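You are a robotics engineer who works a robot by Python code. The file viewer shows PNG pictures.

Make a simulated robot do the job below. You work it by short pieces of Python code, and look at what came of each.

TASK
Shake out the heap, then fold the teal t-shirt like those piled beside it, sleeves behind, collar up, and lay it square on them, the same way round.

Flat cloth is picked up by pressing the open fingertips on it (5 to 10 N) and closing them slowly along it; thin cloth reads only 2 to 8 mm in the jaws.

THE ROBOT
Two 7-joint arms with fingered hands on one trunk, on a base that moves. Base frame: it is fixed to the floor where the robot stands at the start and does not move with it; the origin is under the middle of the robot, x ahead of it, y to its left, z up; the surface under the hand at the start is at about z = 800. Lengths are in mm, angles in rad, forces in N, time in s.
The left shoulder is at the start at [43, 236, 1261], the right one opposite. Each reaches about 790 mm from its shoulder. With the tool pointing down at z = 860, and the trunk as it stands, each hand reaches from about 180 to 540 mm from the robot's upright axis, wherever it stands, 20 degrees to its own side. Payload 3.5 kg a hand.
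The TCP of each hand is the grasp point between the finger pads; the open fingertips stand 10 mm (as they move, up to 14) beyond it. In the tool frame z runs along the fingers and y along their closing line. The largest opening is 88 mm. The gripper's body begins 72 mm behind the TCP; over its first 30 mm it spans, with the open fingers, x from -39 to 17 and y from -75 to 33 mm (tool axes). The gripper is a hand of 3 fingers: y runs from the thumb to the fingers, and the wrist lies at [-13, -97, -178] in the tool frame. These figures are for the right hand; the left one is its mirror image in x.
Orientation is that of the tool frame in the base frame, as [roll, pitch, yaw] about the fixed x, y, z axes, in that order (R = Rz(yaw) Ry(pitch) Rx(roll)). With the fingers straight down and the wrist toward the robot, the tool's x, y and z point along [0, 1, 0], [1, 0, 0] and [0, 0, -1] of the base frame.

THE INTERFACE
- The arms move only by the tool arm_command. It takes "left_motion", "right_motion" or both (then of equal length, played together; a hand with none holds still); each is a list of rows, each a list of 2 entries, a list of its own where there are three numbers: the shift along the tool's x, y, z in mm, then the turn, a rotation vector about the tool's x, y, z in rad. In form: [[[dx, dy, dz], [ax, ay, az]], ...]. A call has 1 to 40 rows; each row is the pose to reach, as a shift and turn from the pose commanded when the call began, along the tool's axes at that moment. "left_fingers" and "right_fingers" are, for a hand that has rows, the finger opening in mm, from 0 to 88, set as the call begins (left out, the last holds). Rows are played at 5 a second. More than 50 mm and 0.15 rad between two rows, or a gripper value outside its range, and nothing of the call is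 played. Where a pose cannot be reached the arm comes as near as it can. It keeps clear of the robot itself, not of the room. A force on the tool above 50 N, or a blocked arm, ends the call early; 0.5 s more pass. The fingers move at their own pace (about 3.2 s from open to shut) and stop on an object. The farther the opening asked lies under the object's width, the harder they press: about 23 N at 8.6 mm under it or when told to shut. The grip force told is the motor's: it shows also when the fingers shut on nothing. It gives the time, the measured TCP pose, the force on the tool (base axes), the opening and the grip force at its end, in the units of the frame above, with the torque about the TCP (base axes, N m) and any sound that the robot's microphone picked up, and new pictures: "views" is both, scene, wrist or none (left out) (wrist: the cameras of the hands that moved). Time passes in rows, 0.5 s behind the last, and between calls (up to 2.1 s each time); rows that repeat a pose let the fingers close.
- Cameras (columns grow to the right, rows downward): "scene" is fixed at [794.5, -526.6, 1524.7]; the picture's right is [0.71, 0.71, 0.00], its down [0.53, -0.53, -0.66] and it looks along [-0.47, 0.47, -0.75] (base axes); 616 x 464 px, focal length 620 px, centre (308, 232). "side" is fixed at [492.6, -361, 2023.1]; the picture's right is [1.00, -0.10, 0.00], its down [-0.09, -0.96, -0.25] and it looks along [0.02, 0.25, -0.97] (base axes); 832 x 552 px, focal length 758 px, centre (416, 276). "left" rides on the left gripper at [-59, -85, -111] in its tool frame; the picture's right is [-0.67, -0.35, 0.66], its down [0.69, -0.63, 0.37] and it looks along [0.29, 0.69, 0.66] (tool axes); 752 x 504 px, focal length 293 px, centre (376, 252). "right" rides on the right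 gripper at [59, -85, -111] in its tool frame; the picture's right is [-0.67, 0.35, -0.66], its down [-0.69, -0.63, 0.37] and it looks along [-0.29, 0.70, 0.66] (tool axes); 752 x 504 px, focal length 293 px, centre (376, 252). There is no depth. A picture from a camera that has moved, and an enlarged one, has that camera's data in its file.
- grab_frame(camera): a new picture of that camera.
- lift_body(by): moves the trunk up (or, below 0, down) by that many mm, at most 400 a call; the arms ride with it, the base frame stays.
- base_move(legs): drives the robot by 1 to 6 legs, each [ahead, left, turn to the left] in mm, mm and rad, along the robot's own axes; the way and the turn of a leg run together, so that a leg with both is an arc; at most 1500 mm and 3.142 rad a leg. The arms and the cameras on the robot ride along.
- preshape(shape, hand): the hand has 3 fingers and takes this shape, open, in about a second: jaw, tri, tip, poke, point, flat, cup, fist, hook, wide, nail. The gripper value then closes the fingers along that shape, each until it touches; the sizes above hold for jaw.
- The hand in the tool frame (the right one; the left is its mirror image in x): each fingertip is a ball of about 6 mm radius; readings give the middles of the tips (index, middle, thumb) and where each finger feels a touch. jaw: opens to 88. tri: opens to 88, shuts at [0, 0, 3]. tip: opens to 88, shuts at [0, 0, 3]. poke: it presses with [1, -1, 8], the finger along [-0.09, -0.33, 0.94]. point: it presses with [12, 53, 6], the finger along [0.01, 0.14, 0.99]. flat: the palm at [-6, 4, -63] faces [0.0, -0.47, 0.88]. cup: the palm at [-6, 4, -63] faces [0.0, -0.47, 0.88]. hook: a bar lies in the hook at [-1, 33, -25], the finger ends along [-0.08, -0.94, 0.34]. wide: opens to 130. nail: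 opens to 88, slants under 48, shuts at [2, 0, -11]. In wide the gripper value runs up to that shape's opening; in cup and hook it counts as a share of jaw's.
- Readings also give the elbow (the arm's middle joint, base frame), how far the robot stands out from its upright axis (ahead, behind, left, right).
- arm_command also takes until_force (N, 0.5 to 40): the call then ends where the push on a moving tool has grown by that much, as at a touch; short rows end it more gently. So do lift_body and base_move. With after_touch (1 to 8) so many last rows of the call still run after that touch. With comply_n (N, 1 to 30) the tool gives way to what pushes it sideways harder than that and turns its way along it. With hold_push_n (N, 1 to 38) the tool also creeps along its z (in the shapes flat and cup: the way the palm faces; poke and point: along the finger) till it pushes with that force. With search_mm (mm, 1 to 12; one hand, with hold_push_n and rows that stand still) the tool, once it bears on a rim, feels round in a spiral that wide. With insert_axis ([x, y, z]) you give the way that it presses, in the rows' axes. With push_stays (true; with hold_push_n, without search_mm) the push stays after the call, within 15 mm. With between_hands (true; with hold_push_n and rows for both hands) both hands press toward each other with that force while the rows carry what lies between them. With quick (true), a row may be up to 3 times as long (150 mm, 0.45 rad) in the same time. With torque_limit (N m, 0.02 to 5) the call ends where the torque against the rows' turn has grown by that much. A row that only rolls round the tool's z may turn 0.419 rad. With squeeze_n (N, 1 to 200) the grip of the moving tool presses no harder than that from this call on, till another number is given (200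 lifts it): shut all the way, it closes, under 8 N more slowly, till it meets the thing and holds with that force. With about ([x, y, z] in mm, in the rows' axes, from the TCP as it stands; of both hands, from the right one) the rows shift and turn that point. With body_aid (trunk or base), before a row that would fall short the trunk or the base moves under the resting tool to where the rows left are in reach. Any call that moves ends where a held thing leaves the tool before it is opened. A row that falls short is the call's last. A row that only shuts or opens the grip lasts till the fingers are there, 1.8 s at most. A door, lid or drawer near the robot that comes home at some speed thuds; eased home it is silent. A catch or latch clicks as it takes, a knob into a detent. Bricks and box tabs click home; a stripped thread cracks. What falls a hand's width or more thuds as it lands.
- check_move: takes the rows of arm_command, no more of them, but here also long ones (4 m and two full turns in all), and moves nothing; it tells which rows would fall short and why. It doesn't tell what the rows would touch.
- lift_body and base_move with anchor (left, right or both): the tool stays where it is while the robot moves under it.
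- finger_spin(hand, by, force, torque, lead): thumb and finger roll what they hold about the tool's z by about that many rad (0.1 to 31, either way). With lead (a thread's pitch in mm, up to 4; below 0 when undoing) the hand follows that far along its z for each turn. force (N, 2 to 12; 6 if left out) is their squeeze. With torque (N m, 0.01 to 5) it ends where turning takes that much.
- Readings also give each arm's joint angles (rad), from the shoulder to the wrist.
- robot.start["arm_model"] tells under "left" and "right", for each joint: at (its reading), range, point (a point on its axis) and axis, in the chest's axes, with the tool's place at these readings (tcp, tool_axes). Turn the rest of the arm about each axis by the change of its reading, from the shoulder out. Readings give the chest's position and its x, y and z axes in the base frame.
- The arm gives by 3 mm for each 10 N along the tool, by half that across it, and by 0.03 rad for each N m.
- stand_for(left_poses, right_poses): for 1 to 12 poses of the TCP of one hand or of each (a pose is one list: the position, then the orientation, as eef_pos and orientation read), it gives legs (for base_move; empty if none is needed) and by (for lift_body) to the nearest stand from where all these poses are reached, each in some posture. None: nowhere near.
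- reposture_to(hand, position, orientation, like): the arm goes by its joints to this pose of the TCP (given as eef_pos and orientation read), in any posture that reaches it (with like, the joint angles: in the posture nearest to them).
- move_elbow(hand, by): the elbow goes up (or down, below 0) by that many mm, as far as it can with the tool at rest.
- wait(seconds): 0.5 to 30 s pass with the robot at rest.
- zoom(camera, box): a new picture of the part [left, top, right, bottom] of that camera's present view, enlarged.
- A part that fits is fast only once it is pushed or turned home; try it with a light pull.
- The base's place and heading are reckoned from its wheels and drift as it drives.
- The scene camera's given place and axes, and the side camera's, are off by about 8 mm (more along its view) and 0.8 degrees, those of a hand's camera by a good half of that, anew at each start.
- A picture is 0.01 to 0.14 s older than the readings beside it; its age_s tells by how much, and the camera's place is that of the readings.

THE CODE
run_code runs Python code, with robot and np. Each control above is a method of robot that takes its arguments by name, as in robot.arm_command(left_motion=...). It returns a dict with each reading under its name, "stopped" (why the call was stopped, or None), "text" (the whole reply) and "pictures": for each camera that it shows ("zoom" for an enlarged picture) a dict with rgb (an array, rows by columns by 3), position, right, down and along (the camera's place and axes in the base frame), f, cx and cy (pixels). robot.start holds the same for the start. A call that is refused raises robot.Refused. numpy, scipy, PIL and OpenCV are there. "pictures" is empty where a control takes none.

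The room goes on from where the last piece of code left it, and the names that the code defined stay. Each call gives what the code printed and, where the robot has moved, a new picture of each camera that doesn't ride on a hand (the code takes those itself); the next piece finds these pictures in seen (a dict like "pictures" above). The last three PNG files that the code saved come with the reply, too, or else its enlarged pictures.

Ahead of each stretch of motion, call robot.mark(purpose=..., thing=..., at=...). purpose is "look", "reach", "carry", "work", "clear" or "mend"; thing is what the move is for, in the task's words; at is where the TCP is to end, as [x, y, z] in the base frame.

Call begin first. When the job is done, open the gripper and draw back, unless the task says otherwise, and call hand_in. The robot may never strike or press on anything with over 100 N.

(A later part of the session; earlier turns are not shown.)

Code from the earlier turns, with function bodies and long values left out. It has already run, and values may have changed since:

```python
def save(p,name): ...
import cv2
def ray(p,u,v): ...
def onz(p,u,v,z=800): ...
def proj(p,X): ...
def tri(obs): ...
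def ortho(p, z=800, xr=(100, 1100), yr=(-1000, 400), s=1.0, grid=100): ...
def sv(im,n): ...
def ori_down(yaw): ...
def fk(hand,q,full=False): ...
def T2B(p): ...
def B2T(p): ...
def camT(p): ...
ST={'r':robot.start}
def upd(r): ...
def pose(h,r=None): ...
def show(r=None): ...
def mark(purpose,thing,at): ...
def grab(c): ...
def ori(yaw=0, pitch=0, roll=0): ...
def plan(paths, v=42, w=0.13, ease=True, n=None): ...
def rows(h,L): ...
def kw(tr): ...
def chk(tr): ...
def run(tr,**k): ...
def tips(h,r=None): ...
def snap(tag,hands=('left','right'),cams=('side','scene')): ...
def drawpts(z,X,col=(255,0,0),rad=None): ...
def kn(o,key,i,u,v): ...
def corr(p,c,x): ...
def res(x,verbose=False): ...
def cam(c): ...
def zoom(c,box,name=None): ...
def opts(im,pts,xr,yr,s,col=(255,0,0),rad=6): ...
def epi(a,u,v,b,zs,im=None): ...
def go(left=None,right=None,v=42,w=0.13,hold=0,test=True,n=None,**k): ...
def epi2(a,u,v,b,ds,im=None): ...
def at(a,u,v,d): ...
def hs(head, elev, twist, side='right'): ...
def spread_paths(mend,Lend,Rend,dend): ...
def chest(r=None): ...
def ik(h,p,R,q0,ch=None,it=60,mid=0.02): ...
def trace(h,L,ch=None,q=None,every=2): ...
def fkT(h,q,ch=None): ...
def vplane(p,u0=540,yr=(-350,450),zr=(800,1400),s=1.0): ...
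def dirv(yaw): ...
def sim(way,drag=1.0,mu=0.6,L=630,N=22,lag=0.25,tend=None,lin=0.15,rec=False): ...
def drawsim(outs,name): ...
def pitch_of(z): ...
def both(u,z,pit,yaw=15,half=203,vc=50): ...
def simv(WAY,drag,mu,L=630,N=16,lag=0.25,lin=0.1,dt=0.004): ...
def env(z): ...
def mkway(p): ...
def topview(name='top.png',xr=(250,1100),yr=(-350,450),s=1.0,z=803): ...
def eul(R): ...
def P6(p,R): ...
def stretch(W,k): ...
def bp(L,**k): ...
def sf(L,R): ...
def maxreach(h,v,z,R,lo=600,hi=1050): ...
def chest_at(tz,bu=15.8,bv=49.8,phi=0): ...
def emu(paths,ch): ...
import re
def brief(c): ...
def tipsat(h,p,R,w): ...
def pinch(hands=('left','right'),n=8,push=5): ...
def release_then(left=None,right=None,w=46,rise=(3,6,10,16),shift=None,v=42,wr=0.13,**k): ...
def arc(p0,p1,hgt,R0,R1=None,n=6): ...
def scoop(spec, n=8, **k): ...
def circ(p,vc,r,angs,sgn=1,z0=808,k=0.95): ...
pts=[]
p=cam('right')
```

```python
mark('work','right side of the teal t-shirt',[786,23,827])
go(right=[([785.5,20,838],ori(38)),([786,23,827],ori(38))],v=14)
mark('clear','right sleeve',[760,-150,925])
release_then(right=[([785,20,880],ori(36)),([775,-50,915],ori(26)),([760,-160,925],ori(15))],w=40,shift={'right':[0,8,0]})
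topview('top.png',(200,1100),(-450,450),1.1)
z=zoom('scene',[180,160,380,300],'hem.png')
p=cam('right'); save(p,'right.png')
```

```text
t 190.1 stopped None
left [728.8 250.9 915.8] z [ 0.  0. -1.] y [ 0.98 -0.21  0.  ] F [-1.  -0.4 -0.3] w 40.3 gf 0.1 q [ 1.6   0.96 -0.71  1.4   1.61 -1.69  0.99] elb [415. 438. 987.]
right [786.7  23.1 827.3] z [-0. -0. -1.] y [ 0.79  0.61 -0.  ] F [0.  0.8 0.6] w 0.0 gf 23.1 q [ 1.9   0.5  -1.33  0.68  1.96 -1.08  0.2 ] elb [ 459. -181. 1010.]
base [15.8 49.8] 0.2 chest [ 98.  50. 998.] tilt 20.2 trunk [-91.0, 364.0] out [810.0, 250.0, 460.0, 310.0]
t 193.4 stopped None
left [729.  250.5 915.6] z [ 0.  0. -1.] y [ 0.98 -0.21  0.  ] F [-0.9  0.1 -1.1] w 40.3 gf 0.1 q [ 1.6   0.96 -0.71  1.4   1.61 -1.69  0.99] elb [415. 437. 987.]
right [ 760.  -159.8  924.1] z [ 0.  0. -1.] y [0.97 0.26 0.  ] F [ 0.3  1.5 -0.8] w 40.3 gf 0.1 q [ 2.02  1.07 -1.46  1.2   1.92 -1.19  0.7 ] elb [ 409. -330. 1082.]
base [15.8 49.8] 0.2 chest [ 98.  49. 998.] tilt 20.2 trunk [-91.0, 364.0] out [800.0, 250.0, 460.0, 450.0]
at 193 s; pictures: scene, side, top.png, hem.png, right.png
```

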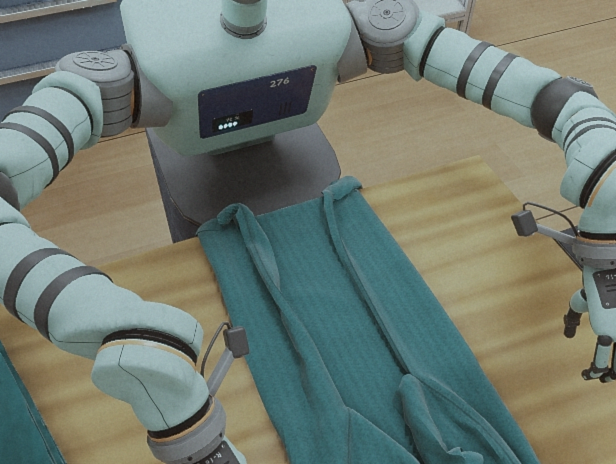

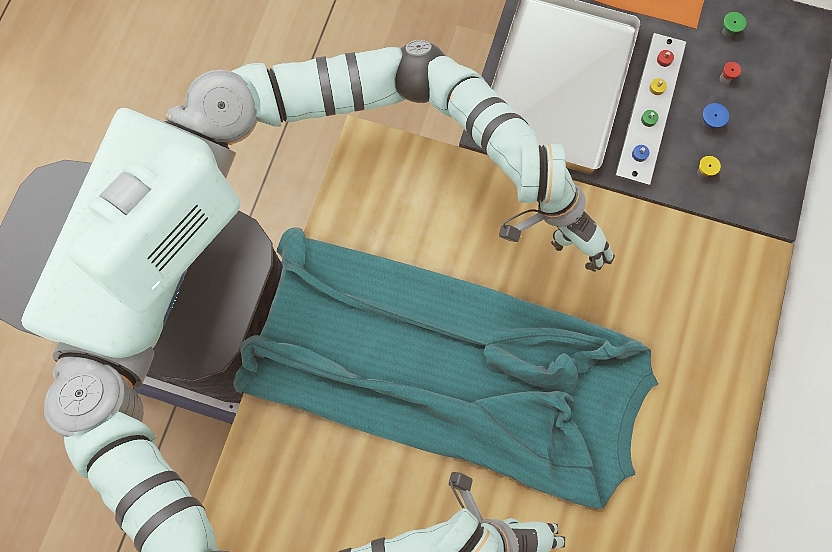

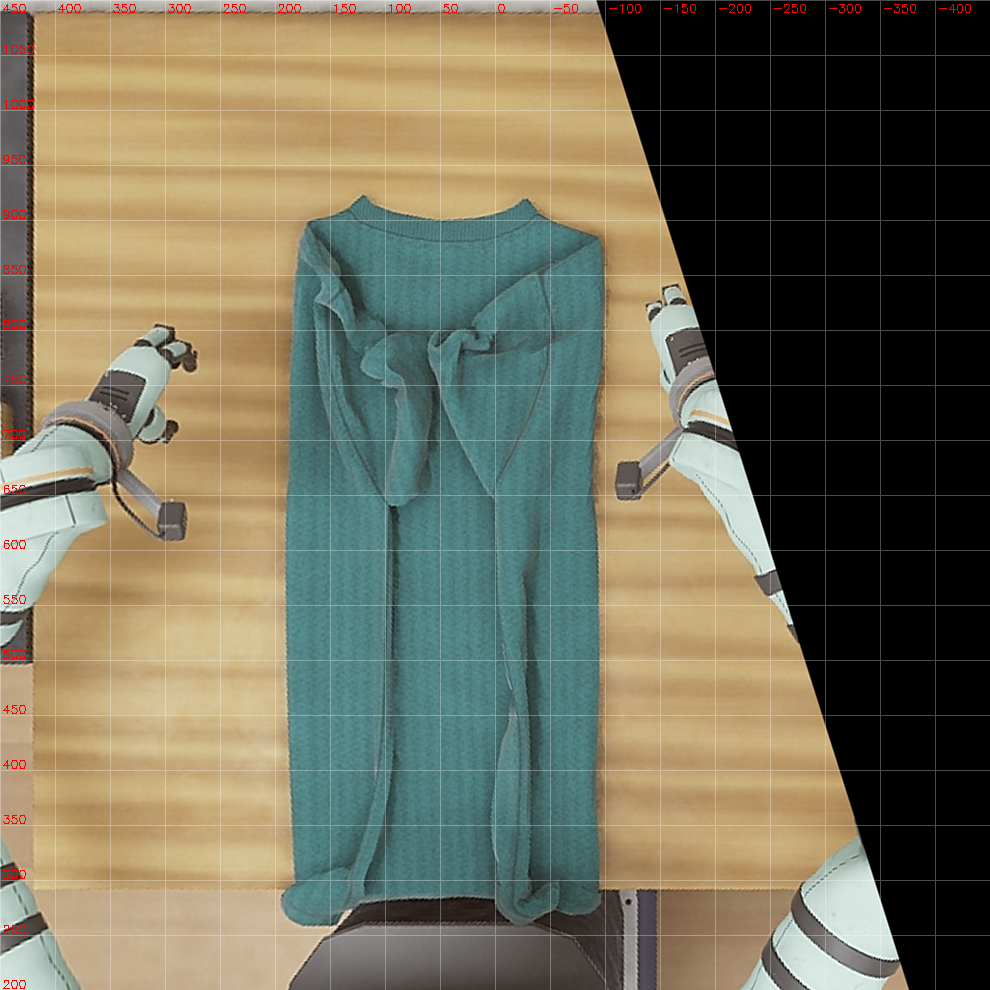

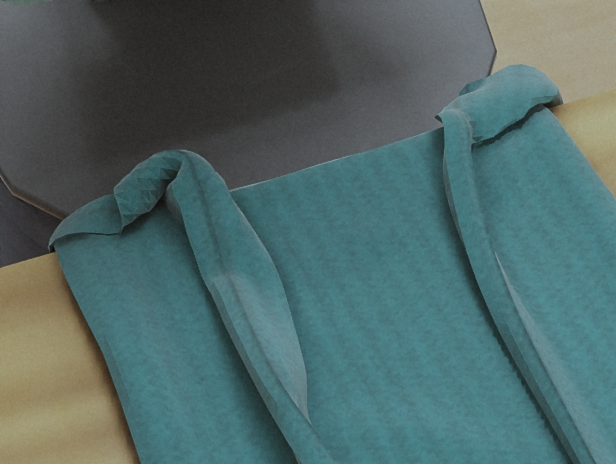

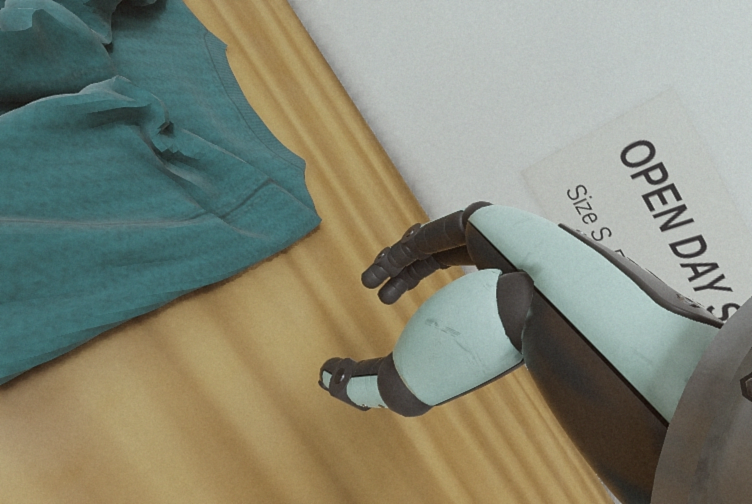

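```python
z1=zoom('side',[255,215,335,295],None); z2=zoom('side',[220,325,300,405],None)
z3=zoom('scene',[305,160,385,220],None); z4=zoom('scene',[185,190,265,250],None)
def rs(z,h=500): 
    im=np.asarray(z['rgb']).astype(np.uint8); return cv2.resize(im,(int(im.shape[1]*h/im.shape[0]),h),interpolation=cv2.INTER_CUBIC)
def enh(im,g=1.6): return np.clip(im.astype(float)*g,0,255).astype(np.uint8)
sv(enh(np.hstack([rs(z1),rs(z2)]),1.4),'a.png'); sv(enh(np.hstack([rs(z3),rs(z4)]),1.8),'b.png')
save(cam('left'),'left.png')
```

```text
at 193 s; pictures: a.png, b.png, left.png
```

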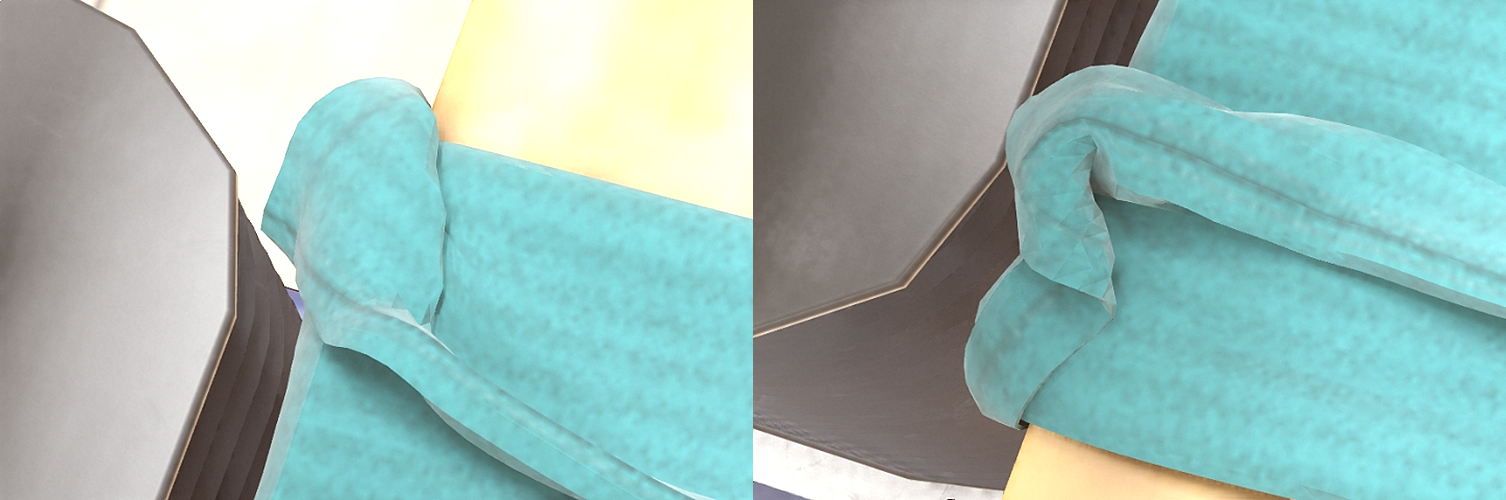

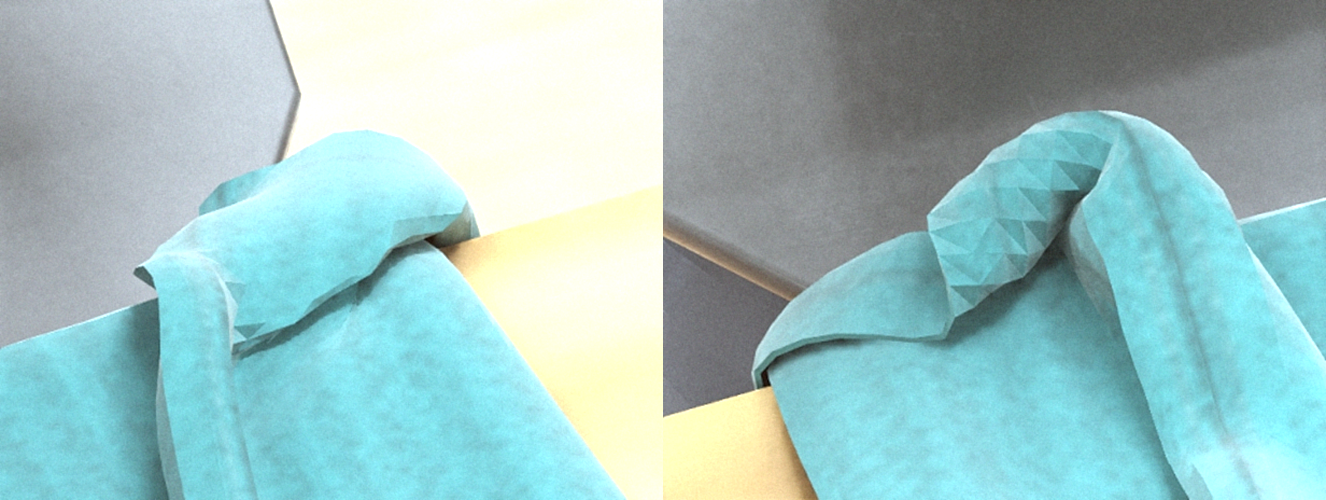

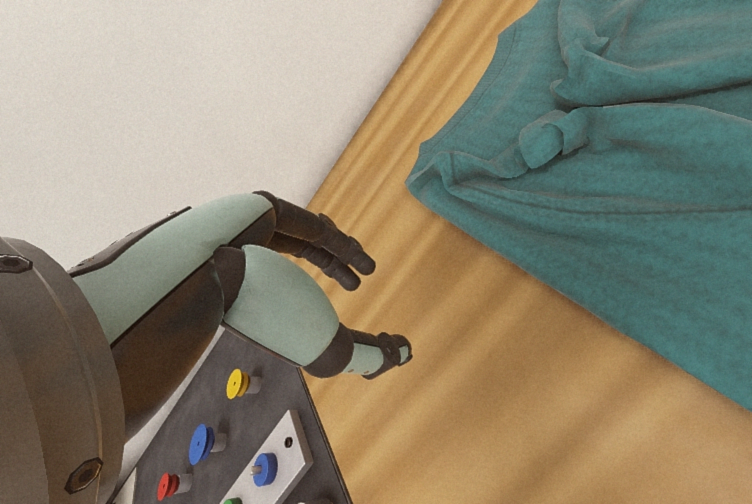

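```python
sd=cam('side')
uv,_=proj(sd,np.array([[870,160,805],[870,-75,805.]]))
zl=zoom('side',[uv[0,0]-45,uv[0,1]-45,uv[0,0]+45,uv[0,1]+45]); zr=zoom('side',[uv[1,0]-45,uv[1,1]-45,uv[1,0]+45,min(551,uv[1,1]+45)])
a=ortho(zl,z=806,xr=(800,940),yr=(90,230),s=4,grid=20); b=ortho(zr,z=806,xr=(800,940),yr=(-145,-5),s=4,grid=20)
sv(enh(np.hstack([a,b]),1.35),'a.png')
z5=zoom('left',[390,100,560,230]); z6=zoom('right',[190,120,360,250])
sv(enh(np.hstack([rs(z5),rs(z6)]),1.5),'b.png')
for tz in (-235,-260,-280):
    for pit in (0,10,20,30):
        print(tz,pit,brief(emu({'left':[([880,163,812],ori(-10,pit))],'right':[([872,-80,812],ori(10,pit))]},chest_at(tz))))
```

```text
-235 0 left hand would fall short: row 1 (row 1: the arm is stretched; short by 59.0 mm and 0.0 rad / right hand would fall short: row 1 (row 1: the arm is stretched; short by 54.0 mm and 0.017 rad
-235 10 left hand would fall short: row 1 (row 1: the arm is stretched; short by 26.0 mm and 0.017 rad / right hand would fall short: row 1 (row 1: the arm is stretched; short by 14.0 mm and 0.017 rad
-235 20 ok
-235 30 ok
-260 0 left hand would fall short: row 1 (row 1: the arm is stretched; short by 40.0 mm and 0.017 rad / right hand would fall short: row 1 (row 1: the arm is stretched; short by 31.0 mm and 0.017 rad
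-260 10 left hand would fall short: row 1 (row 1: the arm is stretched; short by 4.0 mm and 0.0 rad
-260 20 ok
-260 30 ok
-280 0 left hand would fall short: row 1 (row 1: the arm is stretched; short by 26.0 mm and 0.017 rad / right hand would fall short: row 1 (row 1: the arm is stretched; short by 17.0 mm and 0.017 rad
-280 10 ok
-280 20 ok
-280 30 ok
at 193 s; pictures: scene, side, a.png, b.png
```

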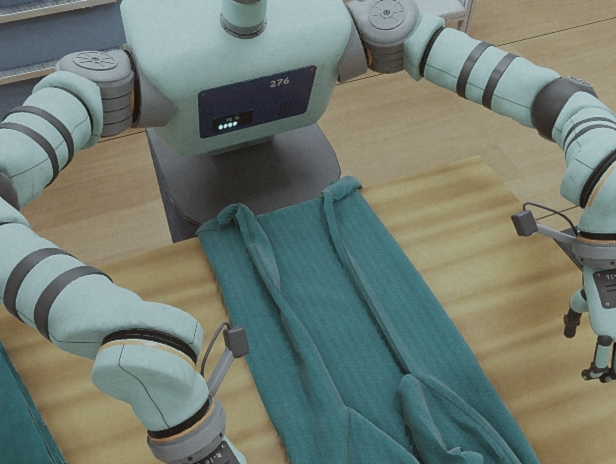

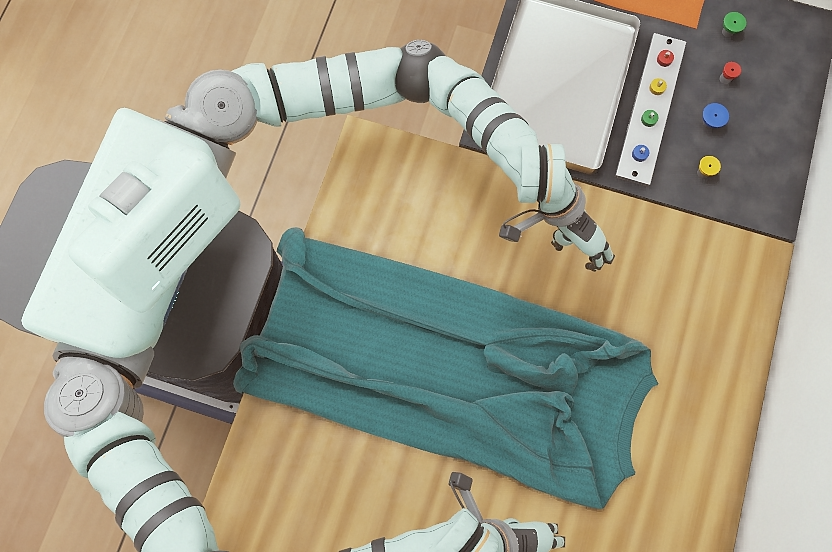

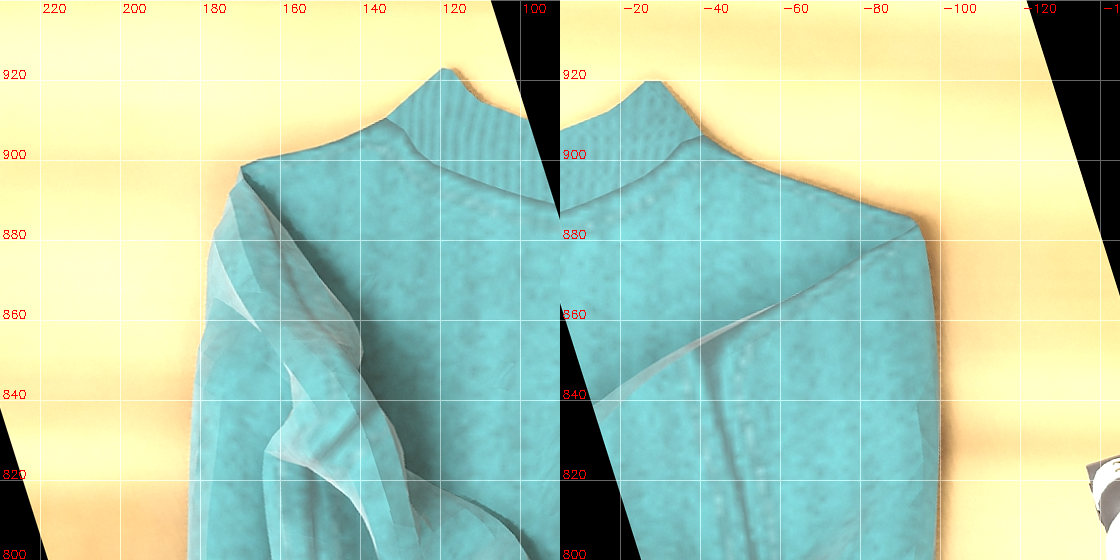

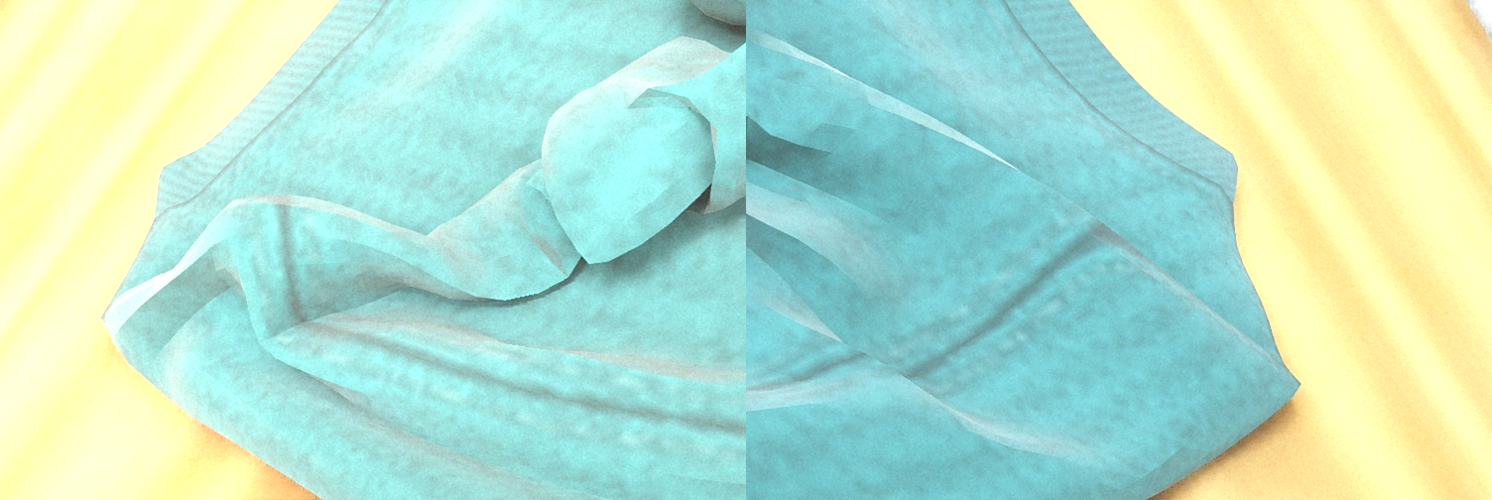

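```python
def sh(c):
    m=re.search(r'short by ([\d.]+) mm and ([\d.]+)',c)
    return 'ok' if not m else m.group(1)[:-2]+('*' if float(m.group(2))>0.05 else '')
for tz in (-235,-280):
    print('trunk',tz)
    for yaw in (0,15,30,45):
        out=[]
        for roll in (0,15,25,35):
            a=sh(emu({'left':[([880,161,812],ori(yaw,2,-roll))]},chest_at(tz)))
            b=sh(emu({'right':[([868,-82,812],ori(-yaw,2,roll))]},chest_at(tz)))
            out.append(f'{roll}: {a}/{b}')
        print('  yaw',yaw,out)
```

```text
trunk -235
  yaw 0 ['0: 51*/37*', '15: 47*/34*', '25: 46*/34*', '35: 47*/38*']
  yaw 15 ['0: 53*/40*', '15: 37*/19*', '25: 25*/5', '35: 16*/ok']
  yaw 30 ['0: 60*/47*', '15: 35*/17*', '25: 15*/ok', '35: ok/ok']
  yaw 45 ['0: 68*/56*', '15: 41*/26*', '25: 18*/ok', '35: ok/ok']
trunk -280
  yaw 0 ['0: 19/ok', '15: 11/ok', '25: 9/ok', '35: 8/ok']
  yaw 15 ['0: 23*/6', '15: ok/ok', '25: ok/ok', '35: ok/ok']
  yaw 30 ['0: 32*/16*', '15: ok/ok', '25: ok/ok', '35: ok/ok']
  yaw 45 ['0: 42*/27*', '15: 13*/ok', '25: ok/ok', '35: ok/ok']
at 193 s; pictures: scene, side
```

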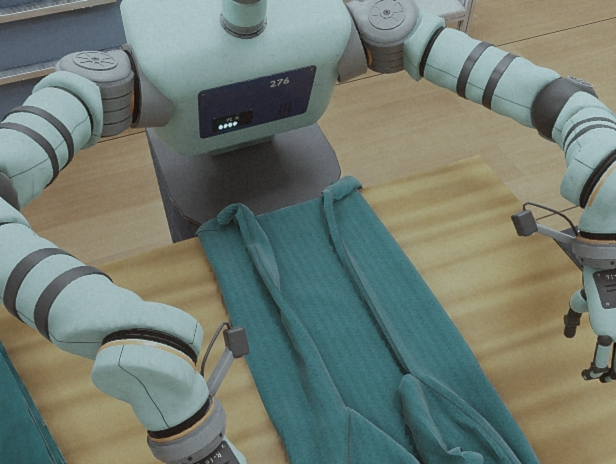

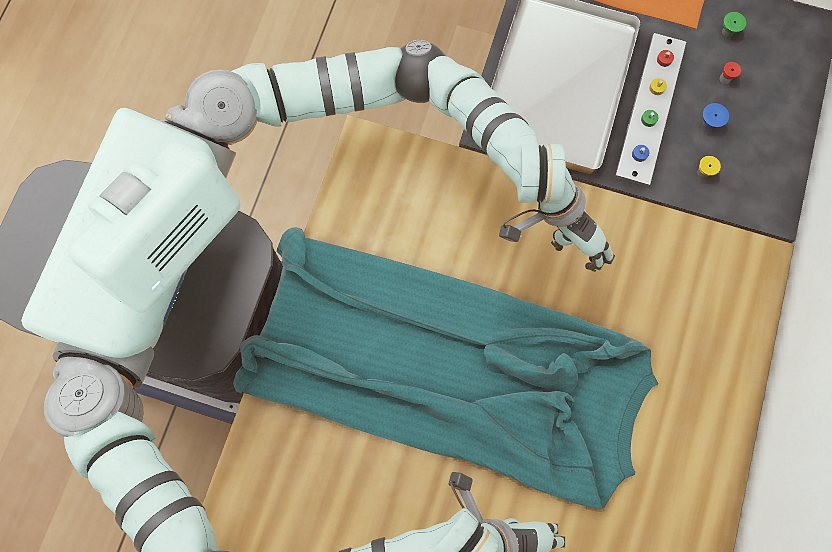

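```python
RL=ori(20,2,-20); RR=ori(-20,2,20)
PL=np.array([880,162,812.5]); PR=np.array([868,-84,812.5])
print(brief(emu({'left':[(PL+[0,0,40],RL),(PL,RL)],'right':[(PR+[0,0,40],RR),(PR,RR)]},chest_at(-275))))
mark('reach','shoulder corners of the teal t-shirt',PR)
r=upd(robot.lift_body(by=-40)); show()
go(left=[([820,195,885],ori(8,2,-12)),(PL+[-3,3,42],RL)],right=[([820,-118,885],ori(-6,2,12)),(PR+[-3,-3,42],RR)])
sd=cam('side'); im=ortho(sd,z=806,xr=(700,960),yr=(-160,260),s=2.4,grid=20)
for h,P,R in(('left',PL,RL),('right',PR,RR)): opts(im,tipsat(h,P,R,40),(700,960),(-160,260),2.4)
sv(im,'a.png')
zl=zoom('left',[270,200,510,400]); zr=zoom('right',[242,200,482,400])
sv(np.hstack([drawpts(zl,tipsat('left',PL,RL,40)),drawpts(zr,tipsat('right',PR,RR,40))]),'b.png')
```

```text
ok
t 194.5 stopped None
left [726.8 250.2 878.5] z [ 0.01 -0.   -1.  ] y [ 0.98 -0.21  0.01] F [ 1.2  1.  -0.4] w 40.3 gf 0.1 q [ 1.69  1.05 -0.72  1.52  1.67 -1.73  1.08] elb [428. 452. 943.]
right [ 757.8 -159.6  886.7] z [ 0. -0. -1.] y [0.97 0.26 0.  ] F [ 0.3  1.5 -0.9] w 40.3 gf 0.1 q [ 1.85  1.08 -0.95  1.33  1.76 -1.54  0.86] elb [ 433. -345.  979.]
base [15.8 49.8] 0.2 chest [119.  49. 948.] tilt 24.7 trunk [-51.0, 404.0] out [800.0, 250.0, 480.0, 470.0]
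t 197.4 stopped None
left [882.2 164.7 851.8] z [ 0.15 -0.31 -0.94] y [0.94 0.34 0.04] F [ 0.7  1.4 -2.2] w 40.3 gf 0.0 q [ 1.99  0.46 -0.8   0.42  1.24 -1.24  1.18] elb [480. 268. 969.]
right [866.6 -87.5 852.3] z [ 0.15  0.31 -0.94] y [ 0.94 -0.34  0.03] F [-1.2 -0.3  0.1] w 40.3 gf 0.1 q [ 1.94  0.67 -1.03  0.75  1.42 -1.28  1.36] elb [ 478. -229.  966.]
base [15.8 49.8] 0.2 chest [121.  49. 948.] tilt 24.8 trunk [-51.0, 404.0] out [910.0, 250.0, 300.0, 350.0]
at 197 s; pictures: scene, side, a.png, b.png
```

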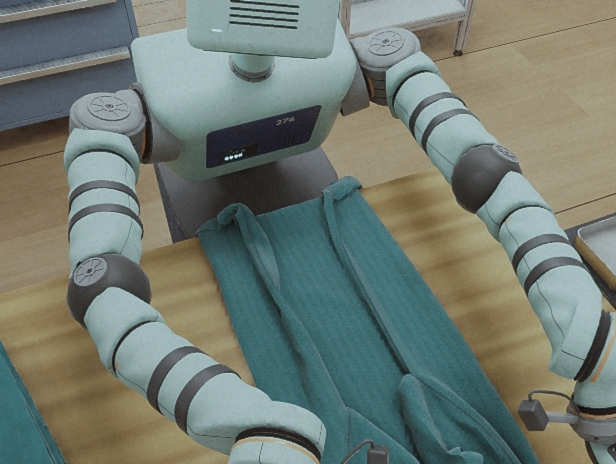

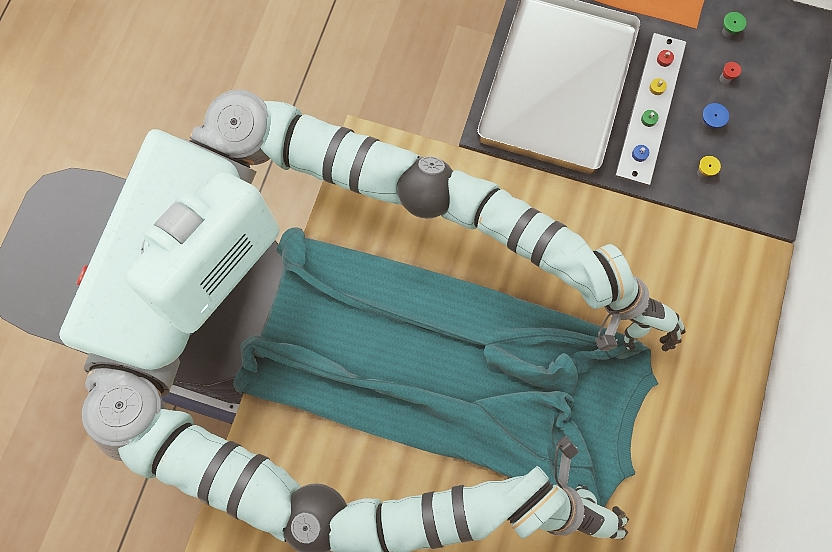

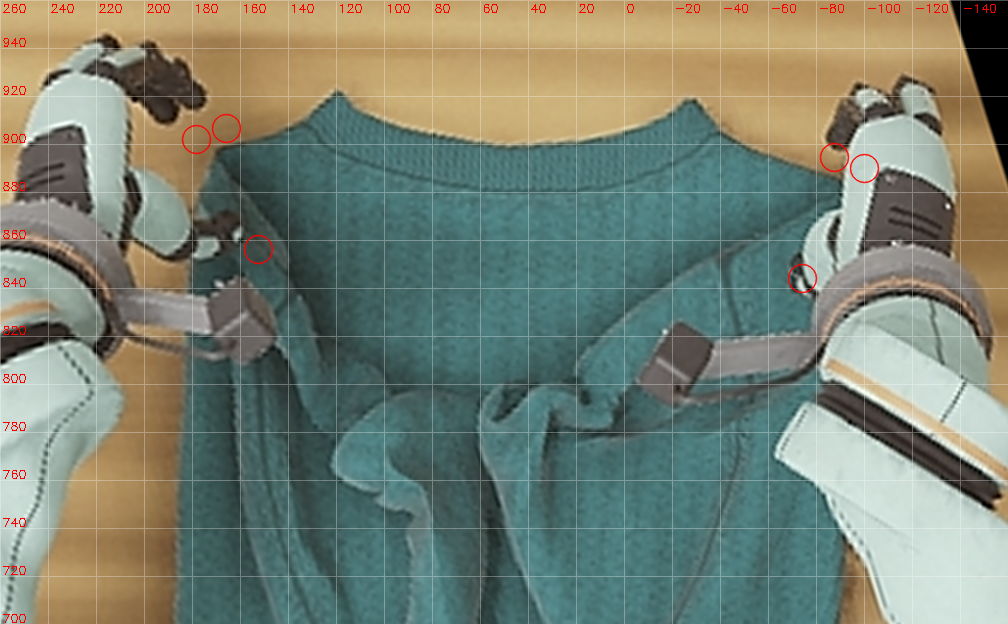

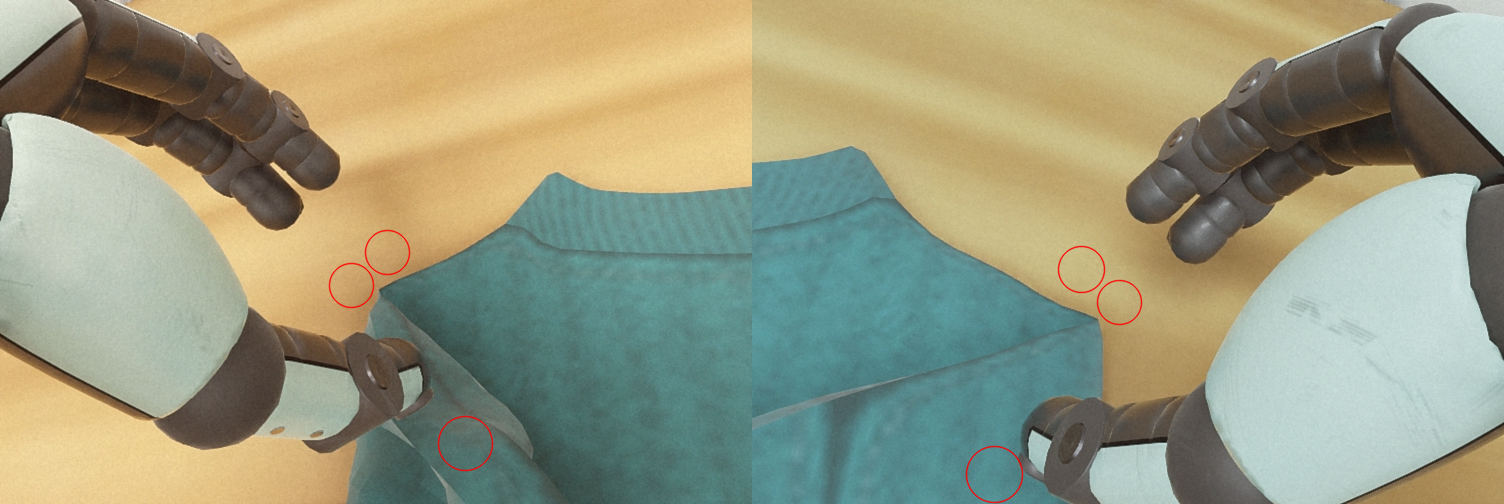

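```python
go(left=[(PL+[0,5,16],RL),(PL+[0,0,0],RL)],right=[(PR+[0,-2,16],RR),(PR,RR)],v=13,hold=1)
for l in ST['r']['text'].split('\n'):
    if 'fingertips' in l or 'touch' in l: print(l[:400])
zl=zoom('left',[270,200,510,400]); zr=zoom('right',[242,200,482,400])
sv(np.hstack([zl['rgb'],zr['rgb']]).astype(np.uint8),'b.png')
```

```text
t 198.9 stopped None
left [878.2 162.6 814.5] z [ 0.14 -0.32 -0.94] y [0.94 0.34 0.03] F [1.5 2.4 4.2] w 40.2 gf 0.0 q [ 1.9   0.48 -0.81  0.53  1.2  -1.21  1.24] elb [481. 281. 942.]
right [866.8 -83.8 814.2] z [ 0.15  0.31 -0.94] y [ 0.94 -0.34  0.03] F [-0.7 -0.7  3.5] w 40.2 gf 0.0 q [ 1.88  0.65 -1.04  0.76  1.37 -1.2   1.37] elb [ 478. -229.  946.]
base [15.8 49.8] 0.2 chest [120.  49. 948.] tilt 24.7 trunk [-51.0, 404.0] out [910.0, 250.0, 310.0, 350.0]
left_fingertips: [[-4.9, 26.0, 2.7], [8.4, 25.9, 2.7], [-0.1, -25.4, 1.5]]
right_fingertips: [[5.4, 25.6, 3.3], [-8.9, 26.3, 2.3], [0.1, -25.9, 3.3]]
at 199 s; pictures: scene, side, b.png
```

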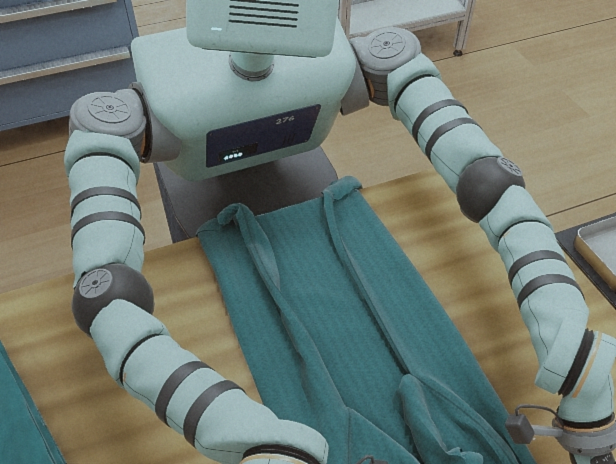

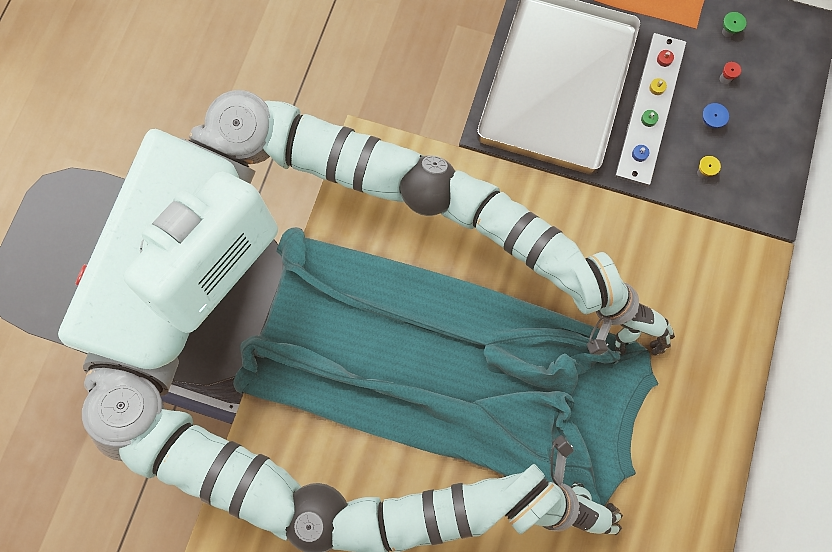

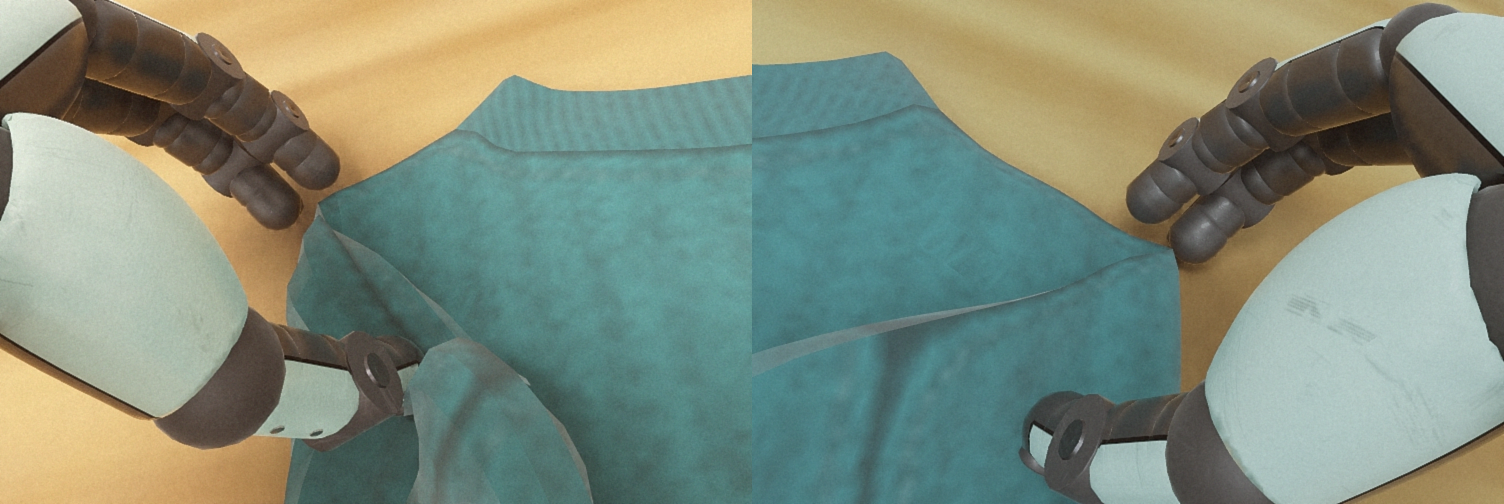

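```python
pinch(n=9,push=6)
zl=zoom('left',[270,200,510,400]); zr=zoom('right',[242,200,482,400])
sv(np.hstack([zl['rgb'],zr['rgb']]).astype(np.uint8),'b.png')
# reach for the lift
for u,z in [(880,880),(890,950),(900,1000),(880,1040),(850,1060),(800,1090)]:
    for (yw,pt,rl) in [(20,2,20),(10,20,10),(0,35,0),(0,50,0)]:
        print((u,z),(yw,pt,rl),sh(chk({'left':[([u,165,z],ori(yw,pt,-rl))]})),sh(chk({'right':[([u-12,-84,z],ori(-yw,pt,rl))]})),end=' ; ')
    print()
```

```text
t 203.0 stopped None
left [877.9 161.2 813.3] z [ 0.14 -0.31 -0.94] y [0.94 0.34 0.03] F [1.3 0.7 5. ] w 0.0 gf 23.3 q [ 1.9   0.48 -0.81  0.52  1.2  -1.21  1.24] elb [480. 280. 941.]
right [866.7 -82.  813.5] z [ 0.15  0.31 -0.94] y [ 0.94 -0.34  0.03] F [-1.4  0.4  7.1] w 0.0 gf 23.2 q [ 1.88  0.64 -1.04  0.75  1.36 -1.2   1.37] elb [ 478. -227.  945.]
base [15.8 49.8] 0.2 chest [119.  49. 948.] tilt 24.7 trunk [-51.0, 404.0] out [890.0, 250.0, 310.0, 350.0]
(880, 880) (20, 2, 20) ok ok ; (880, 880) (10, 20, 10) ok ok ; (880, 880) (0, 35, 0) ok ok ; (880, 880) (0, 50, 0) ok ok ; 
(890, 950) (20, 2, 20) 87 32 ; (890, 950) (10, 20, 10) ok ok ; (890, 950) (0, 35, 0) ok ok ; (890, 950) (0, 50, 0) ok ok ; 
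(900, 1000) (20, 2, 20) 142 93 ; (900, 1000) (10, 20, 10) 45* ok ; (900, 1000) (0, 35, 0) ok ok ; (900, 1000) (0, 50, 0) ok ok ; 
(880, 1040) (20, 2, 20) 148 87 ; (880, 1040) (10, 20, 10) 11 ok ; (880, 1040) (0, 35, 0) ok ok ; (880, 1040) (0, 50, 0) ok ok ; 
(850, 1060) (20, 2, 20) 87 33 ; (850, 1060) (10, 20, 10) ok ok ; (850, 1060) (0, 35, 0) ok ok ; (850, 1060) (0, 50, 0) ok ok ; 
(800, 1090) (20, 2, 20) ok ok ; (800, 1090) (10, 20, 10) ok ok ; (800, 1090) (0, 35, 0) ok ok ; (800, 1090) (0, 50, 0) ok ok ;
at 203 s; pictures: scene, side, b.png
```

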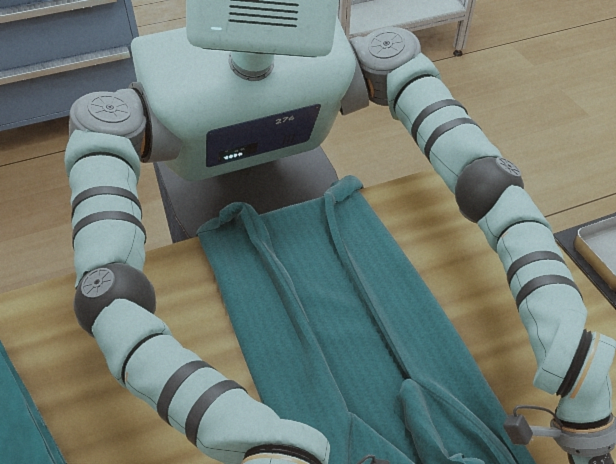

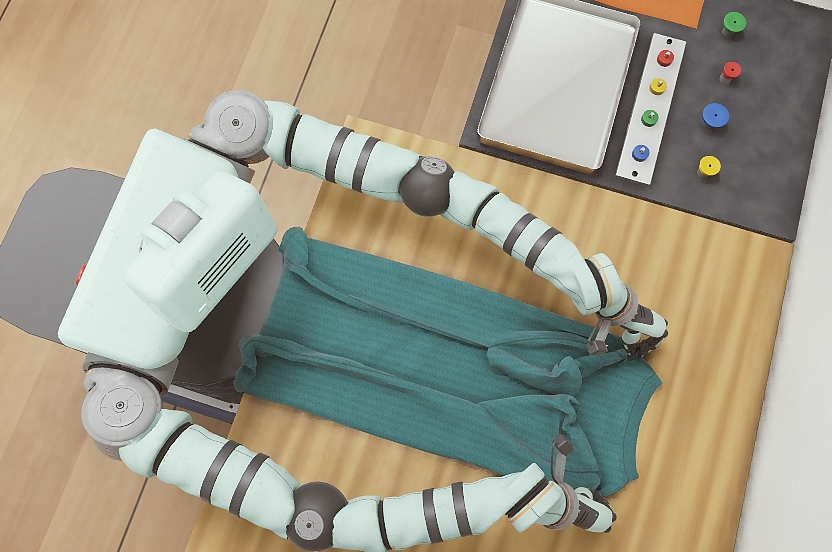

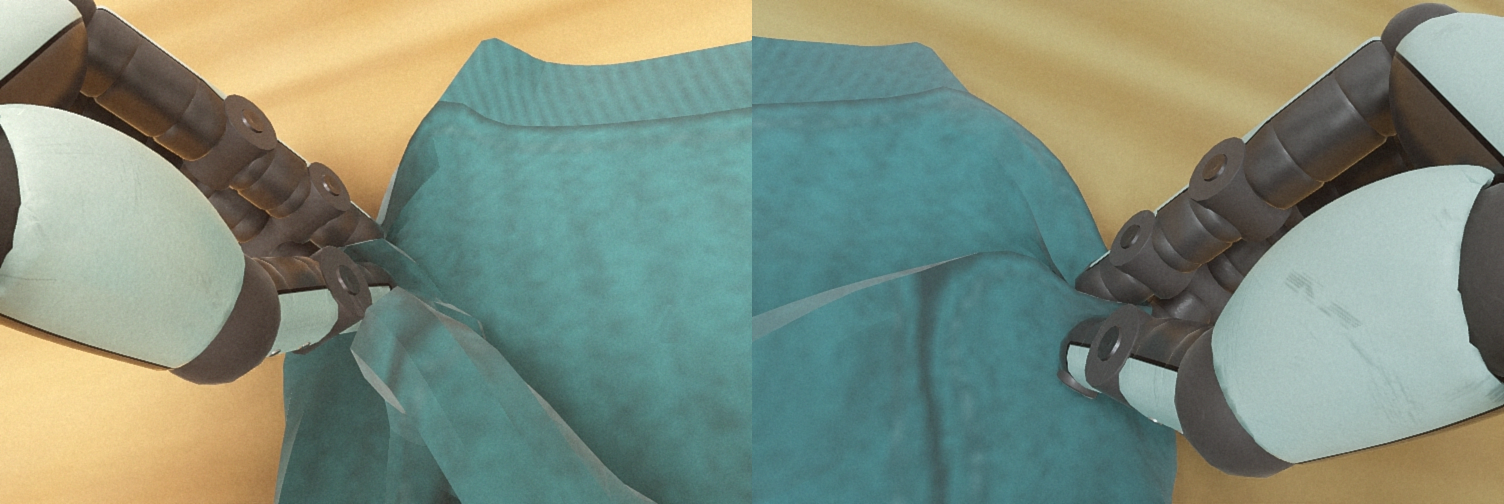

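```python
mark('work','collar half of the teal t-shirt',[870,-85,905])
go(left=[([879,163,850],ori(16,10,-16)),([880,165,905],ori(8,24,-8))],right=[([868,-83,850],ori(-16,10,16)),([869,-85,905],ori(-8,24,8))],v=24)
topview('top.png',(200,1000),(-300,400),1.2)
z=zoom('scene',[180,160,380,300],'hem.png')
sv(np.hstack([cam('left')['rgb'],cam('right')['rgb']]).astype(np.uint8),'b.png')
```

```text
t 205.2 stopped None
left [878.8 165.9 901. ] z [ 0.42 -0.08 -0.91] y [0.9  0.13 0.41] F [ 0.1  1.1 -0.9] w 0.0 gf 23.0 q [ 1.88  0.65 -0.89  0.96  0.95 -1.22  1.27] elb [476. 330. 951.]
right [871.  -85.8 901.6] z [ 0.42  0.08 -0.91] y [ 0.91 -0.12  0.4 ] F [-1.4  1.2 -1.7] w 0.0 gf 9.9 q [ 1.93  0.78 -1.09  1.07  1.06 -1.16  1.35] elb [ 470. -262.  971.]
base [15.8 49.8] 0.2 chest [121.  49. 948.] tilt 24.8 trunk [-51.0, 404.0] out [880.0, 250.0, 360.0, 380.0]
at 206 s; pictures: scene, side, top.png, hem.png, b.png
```

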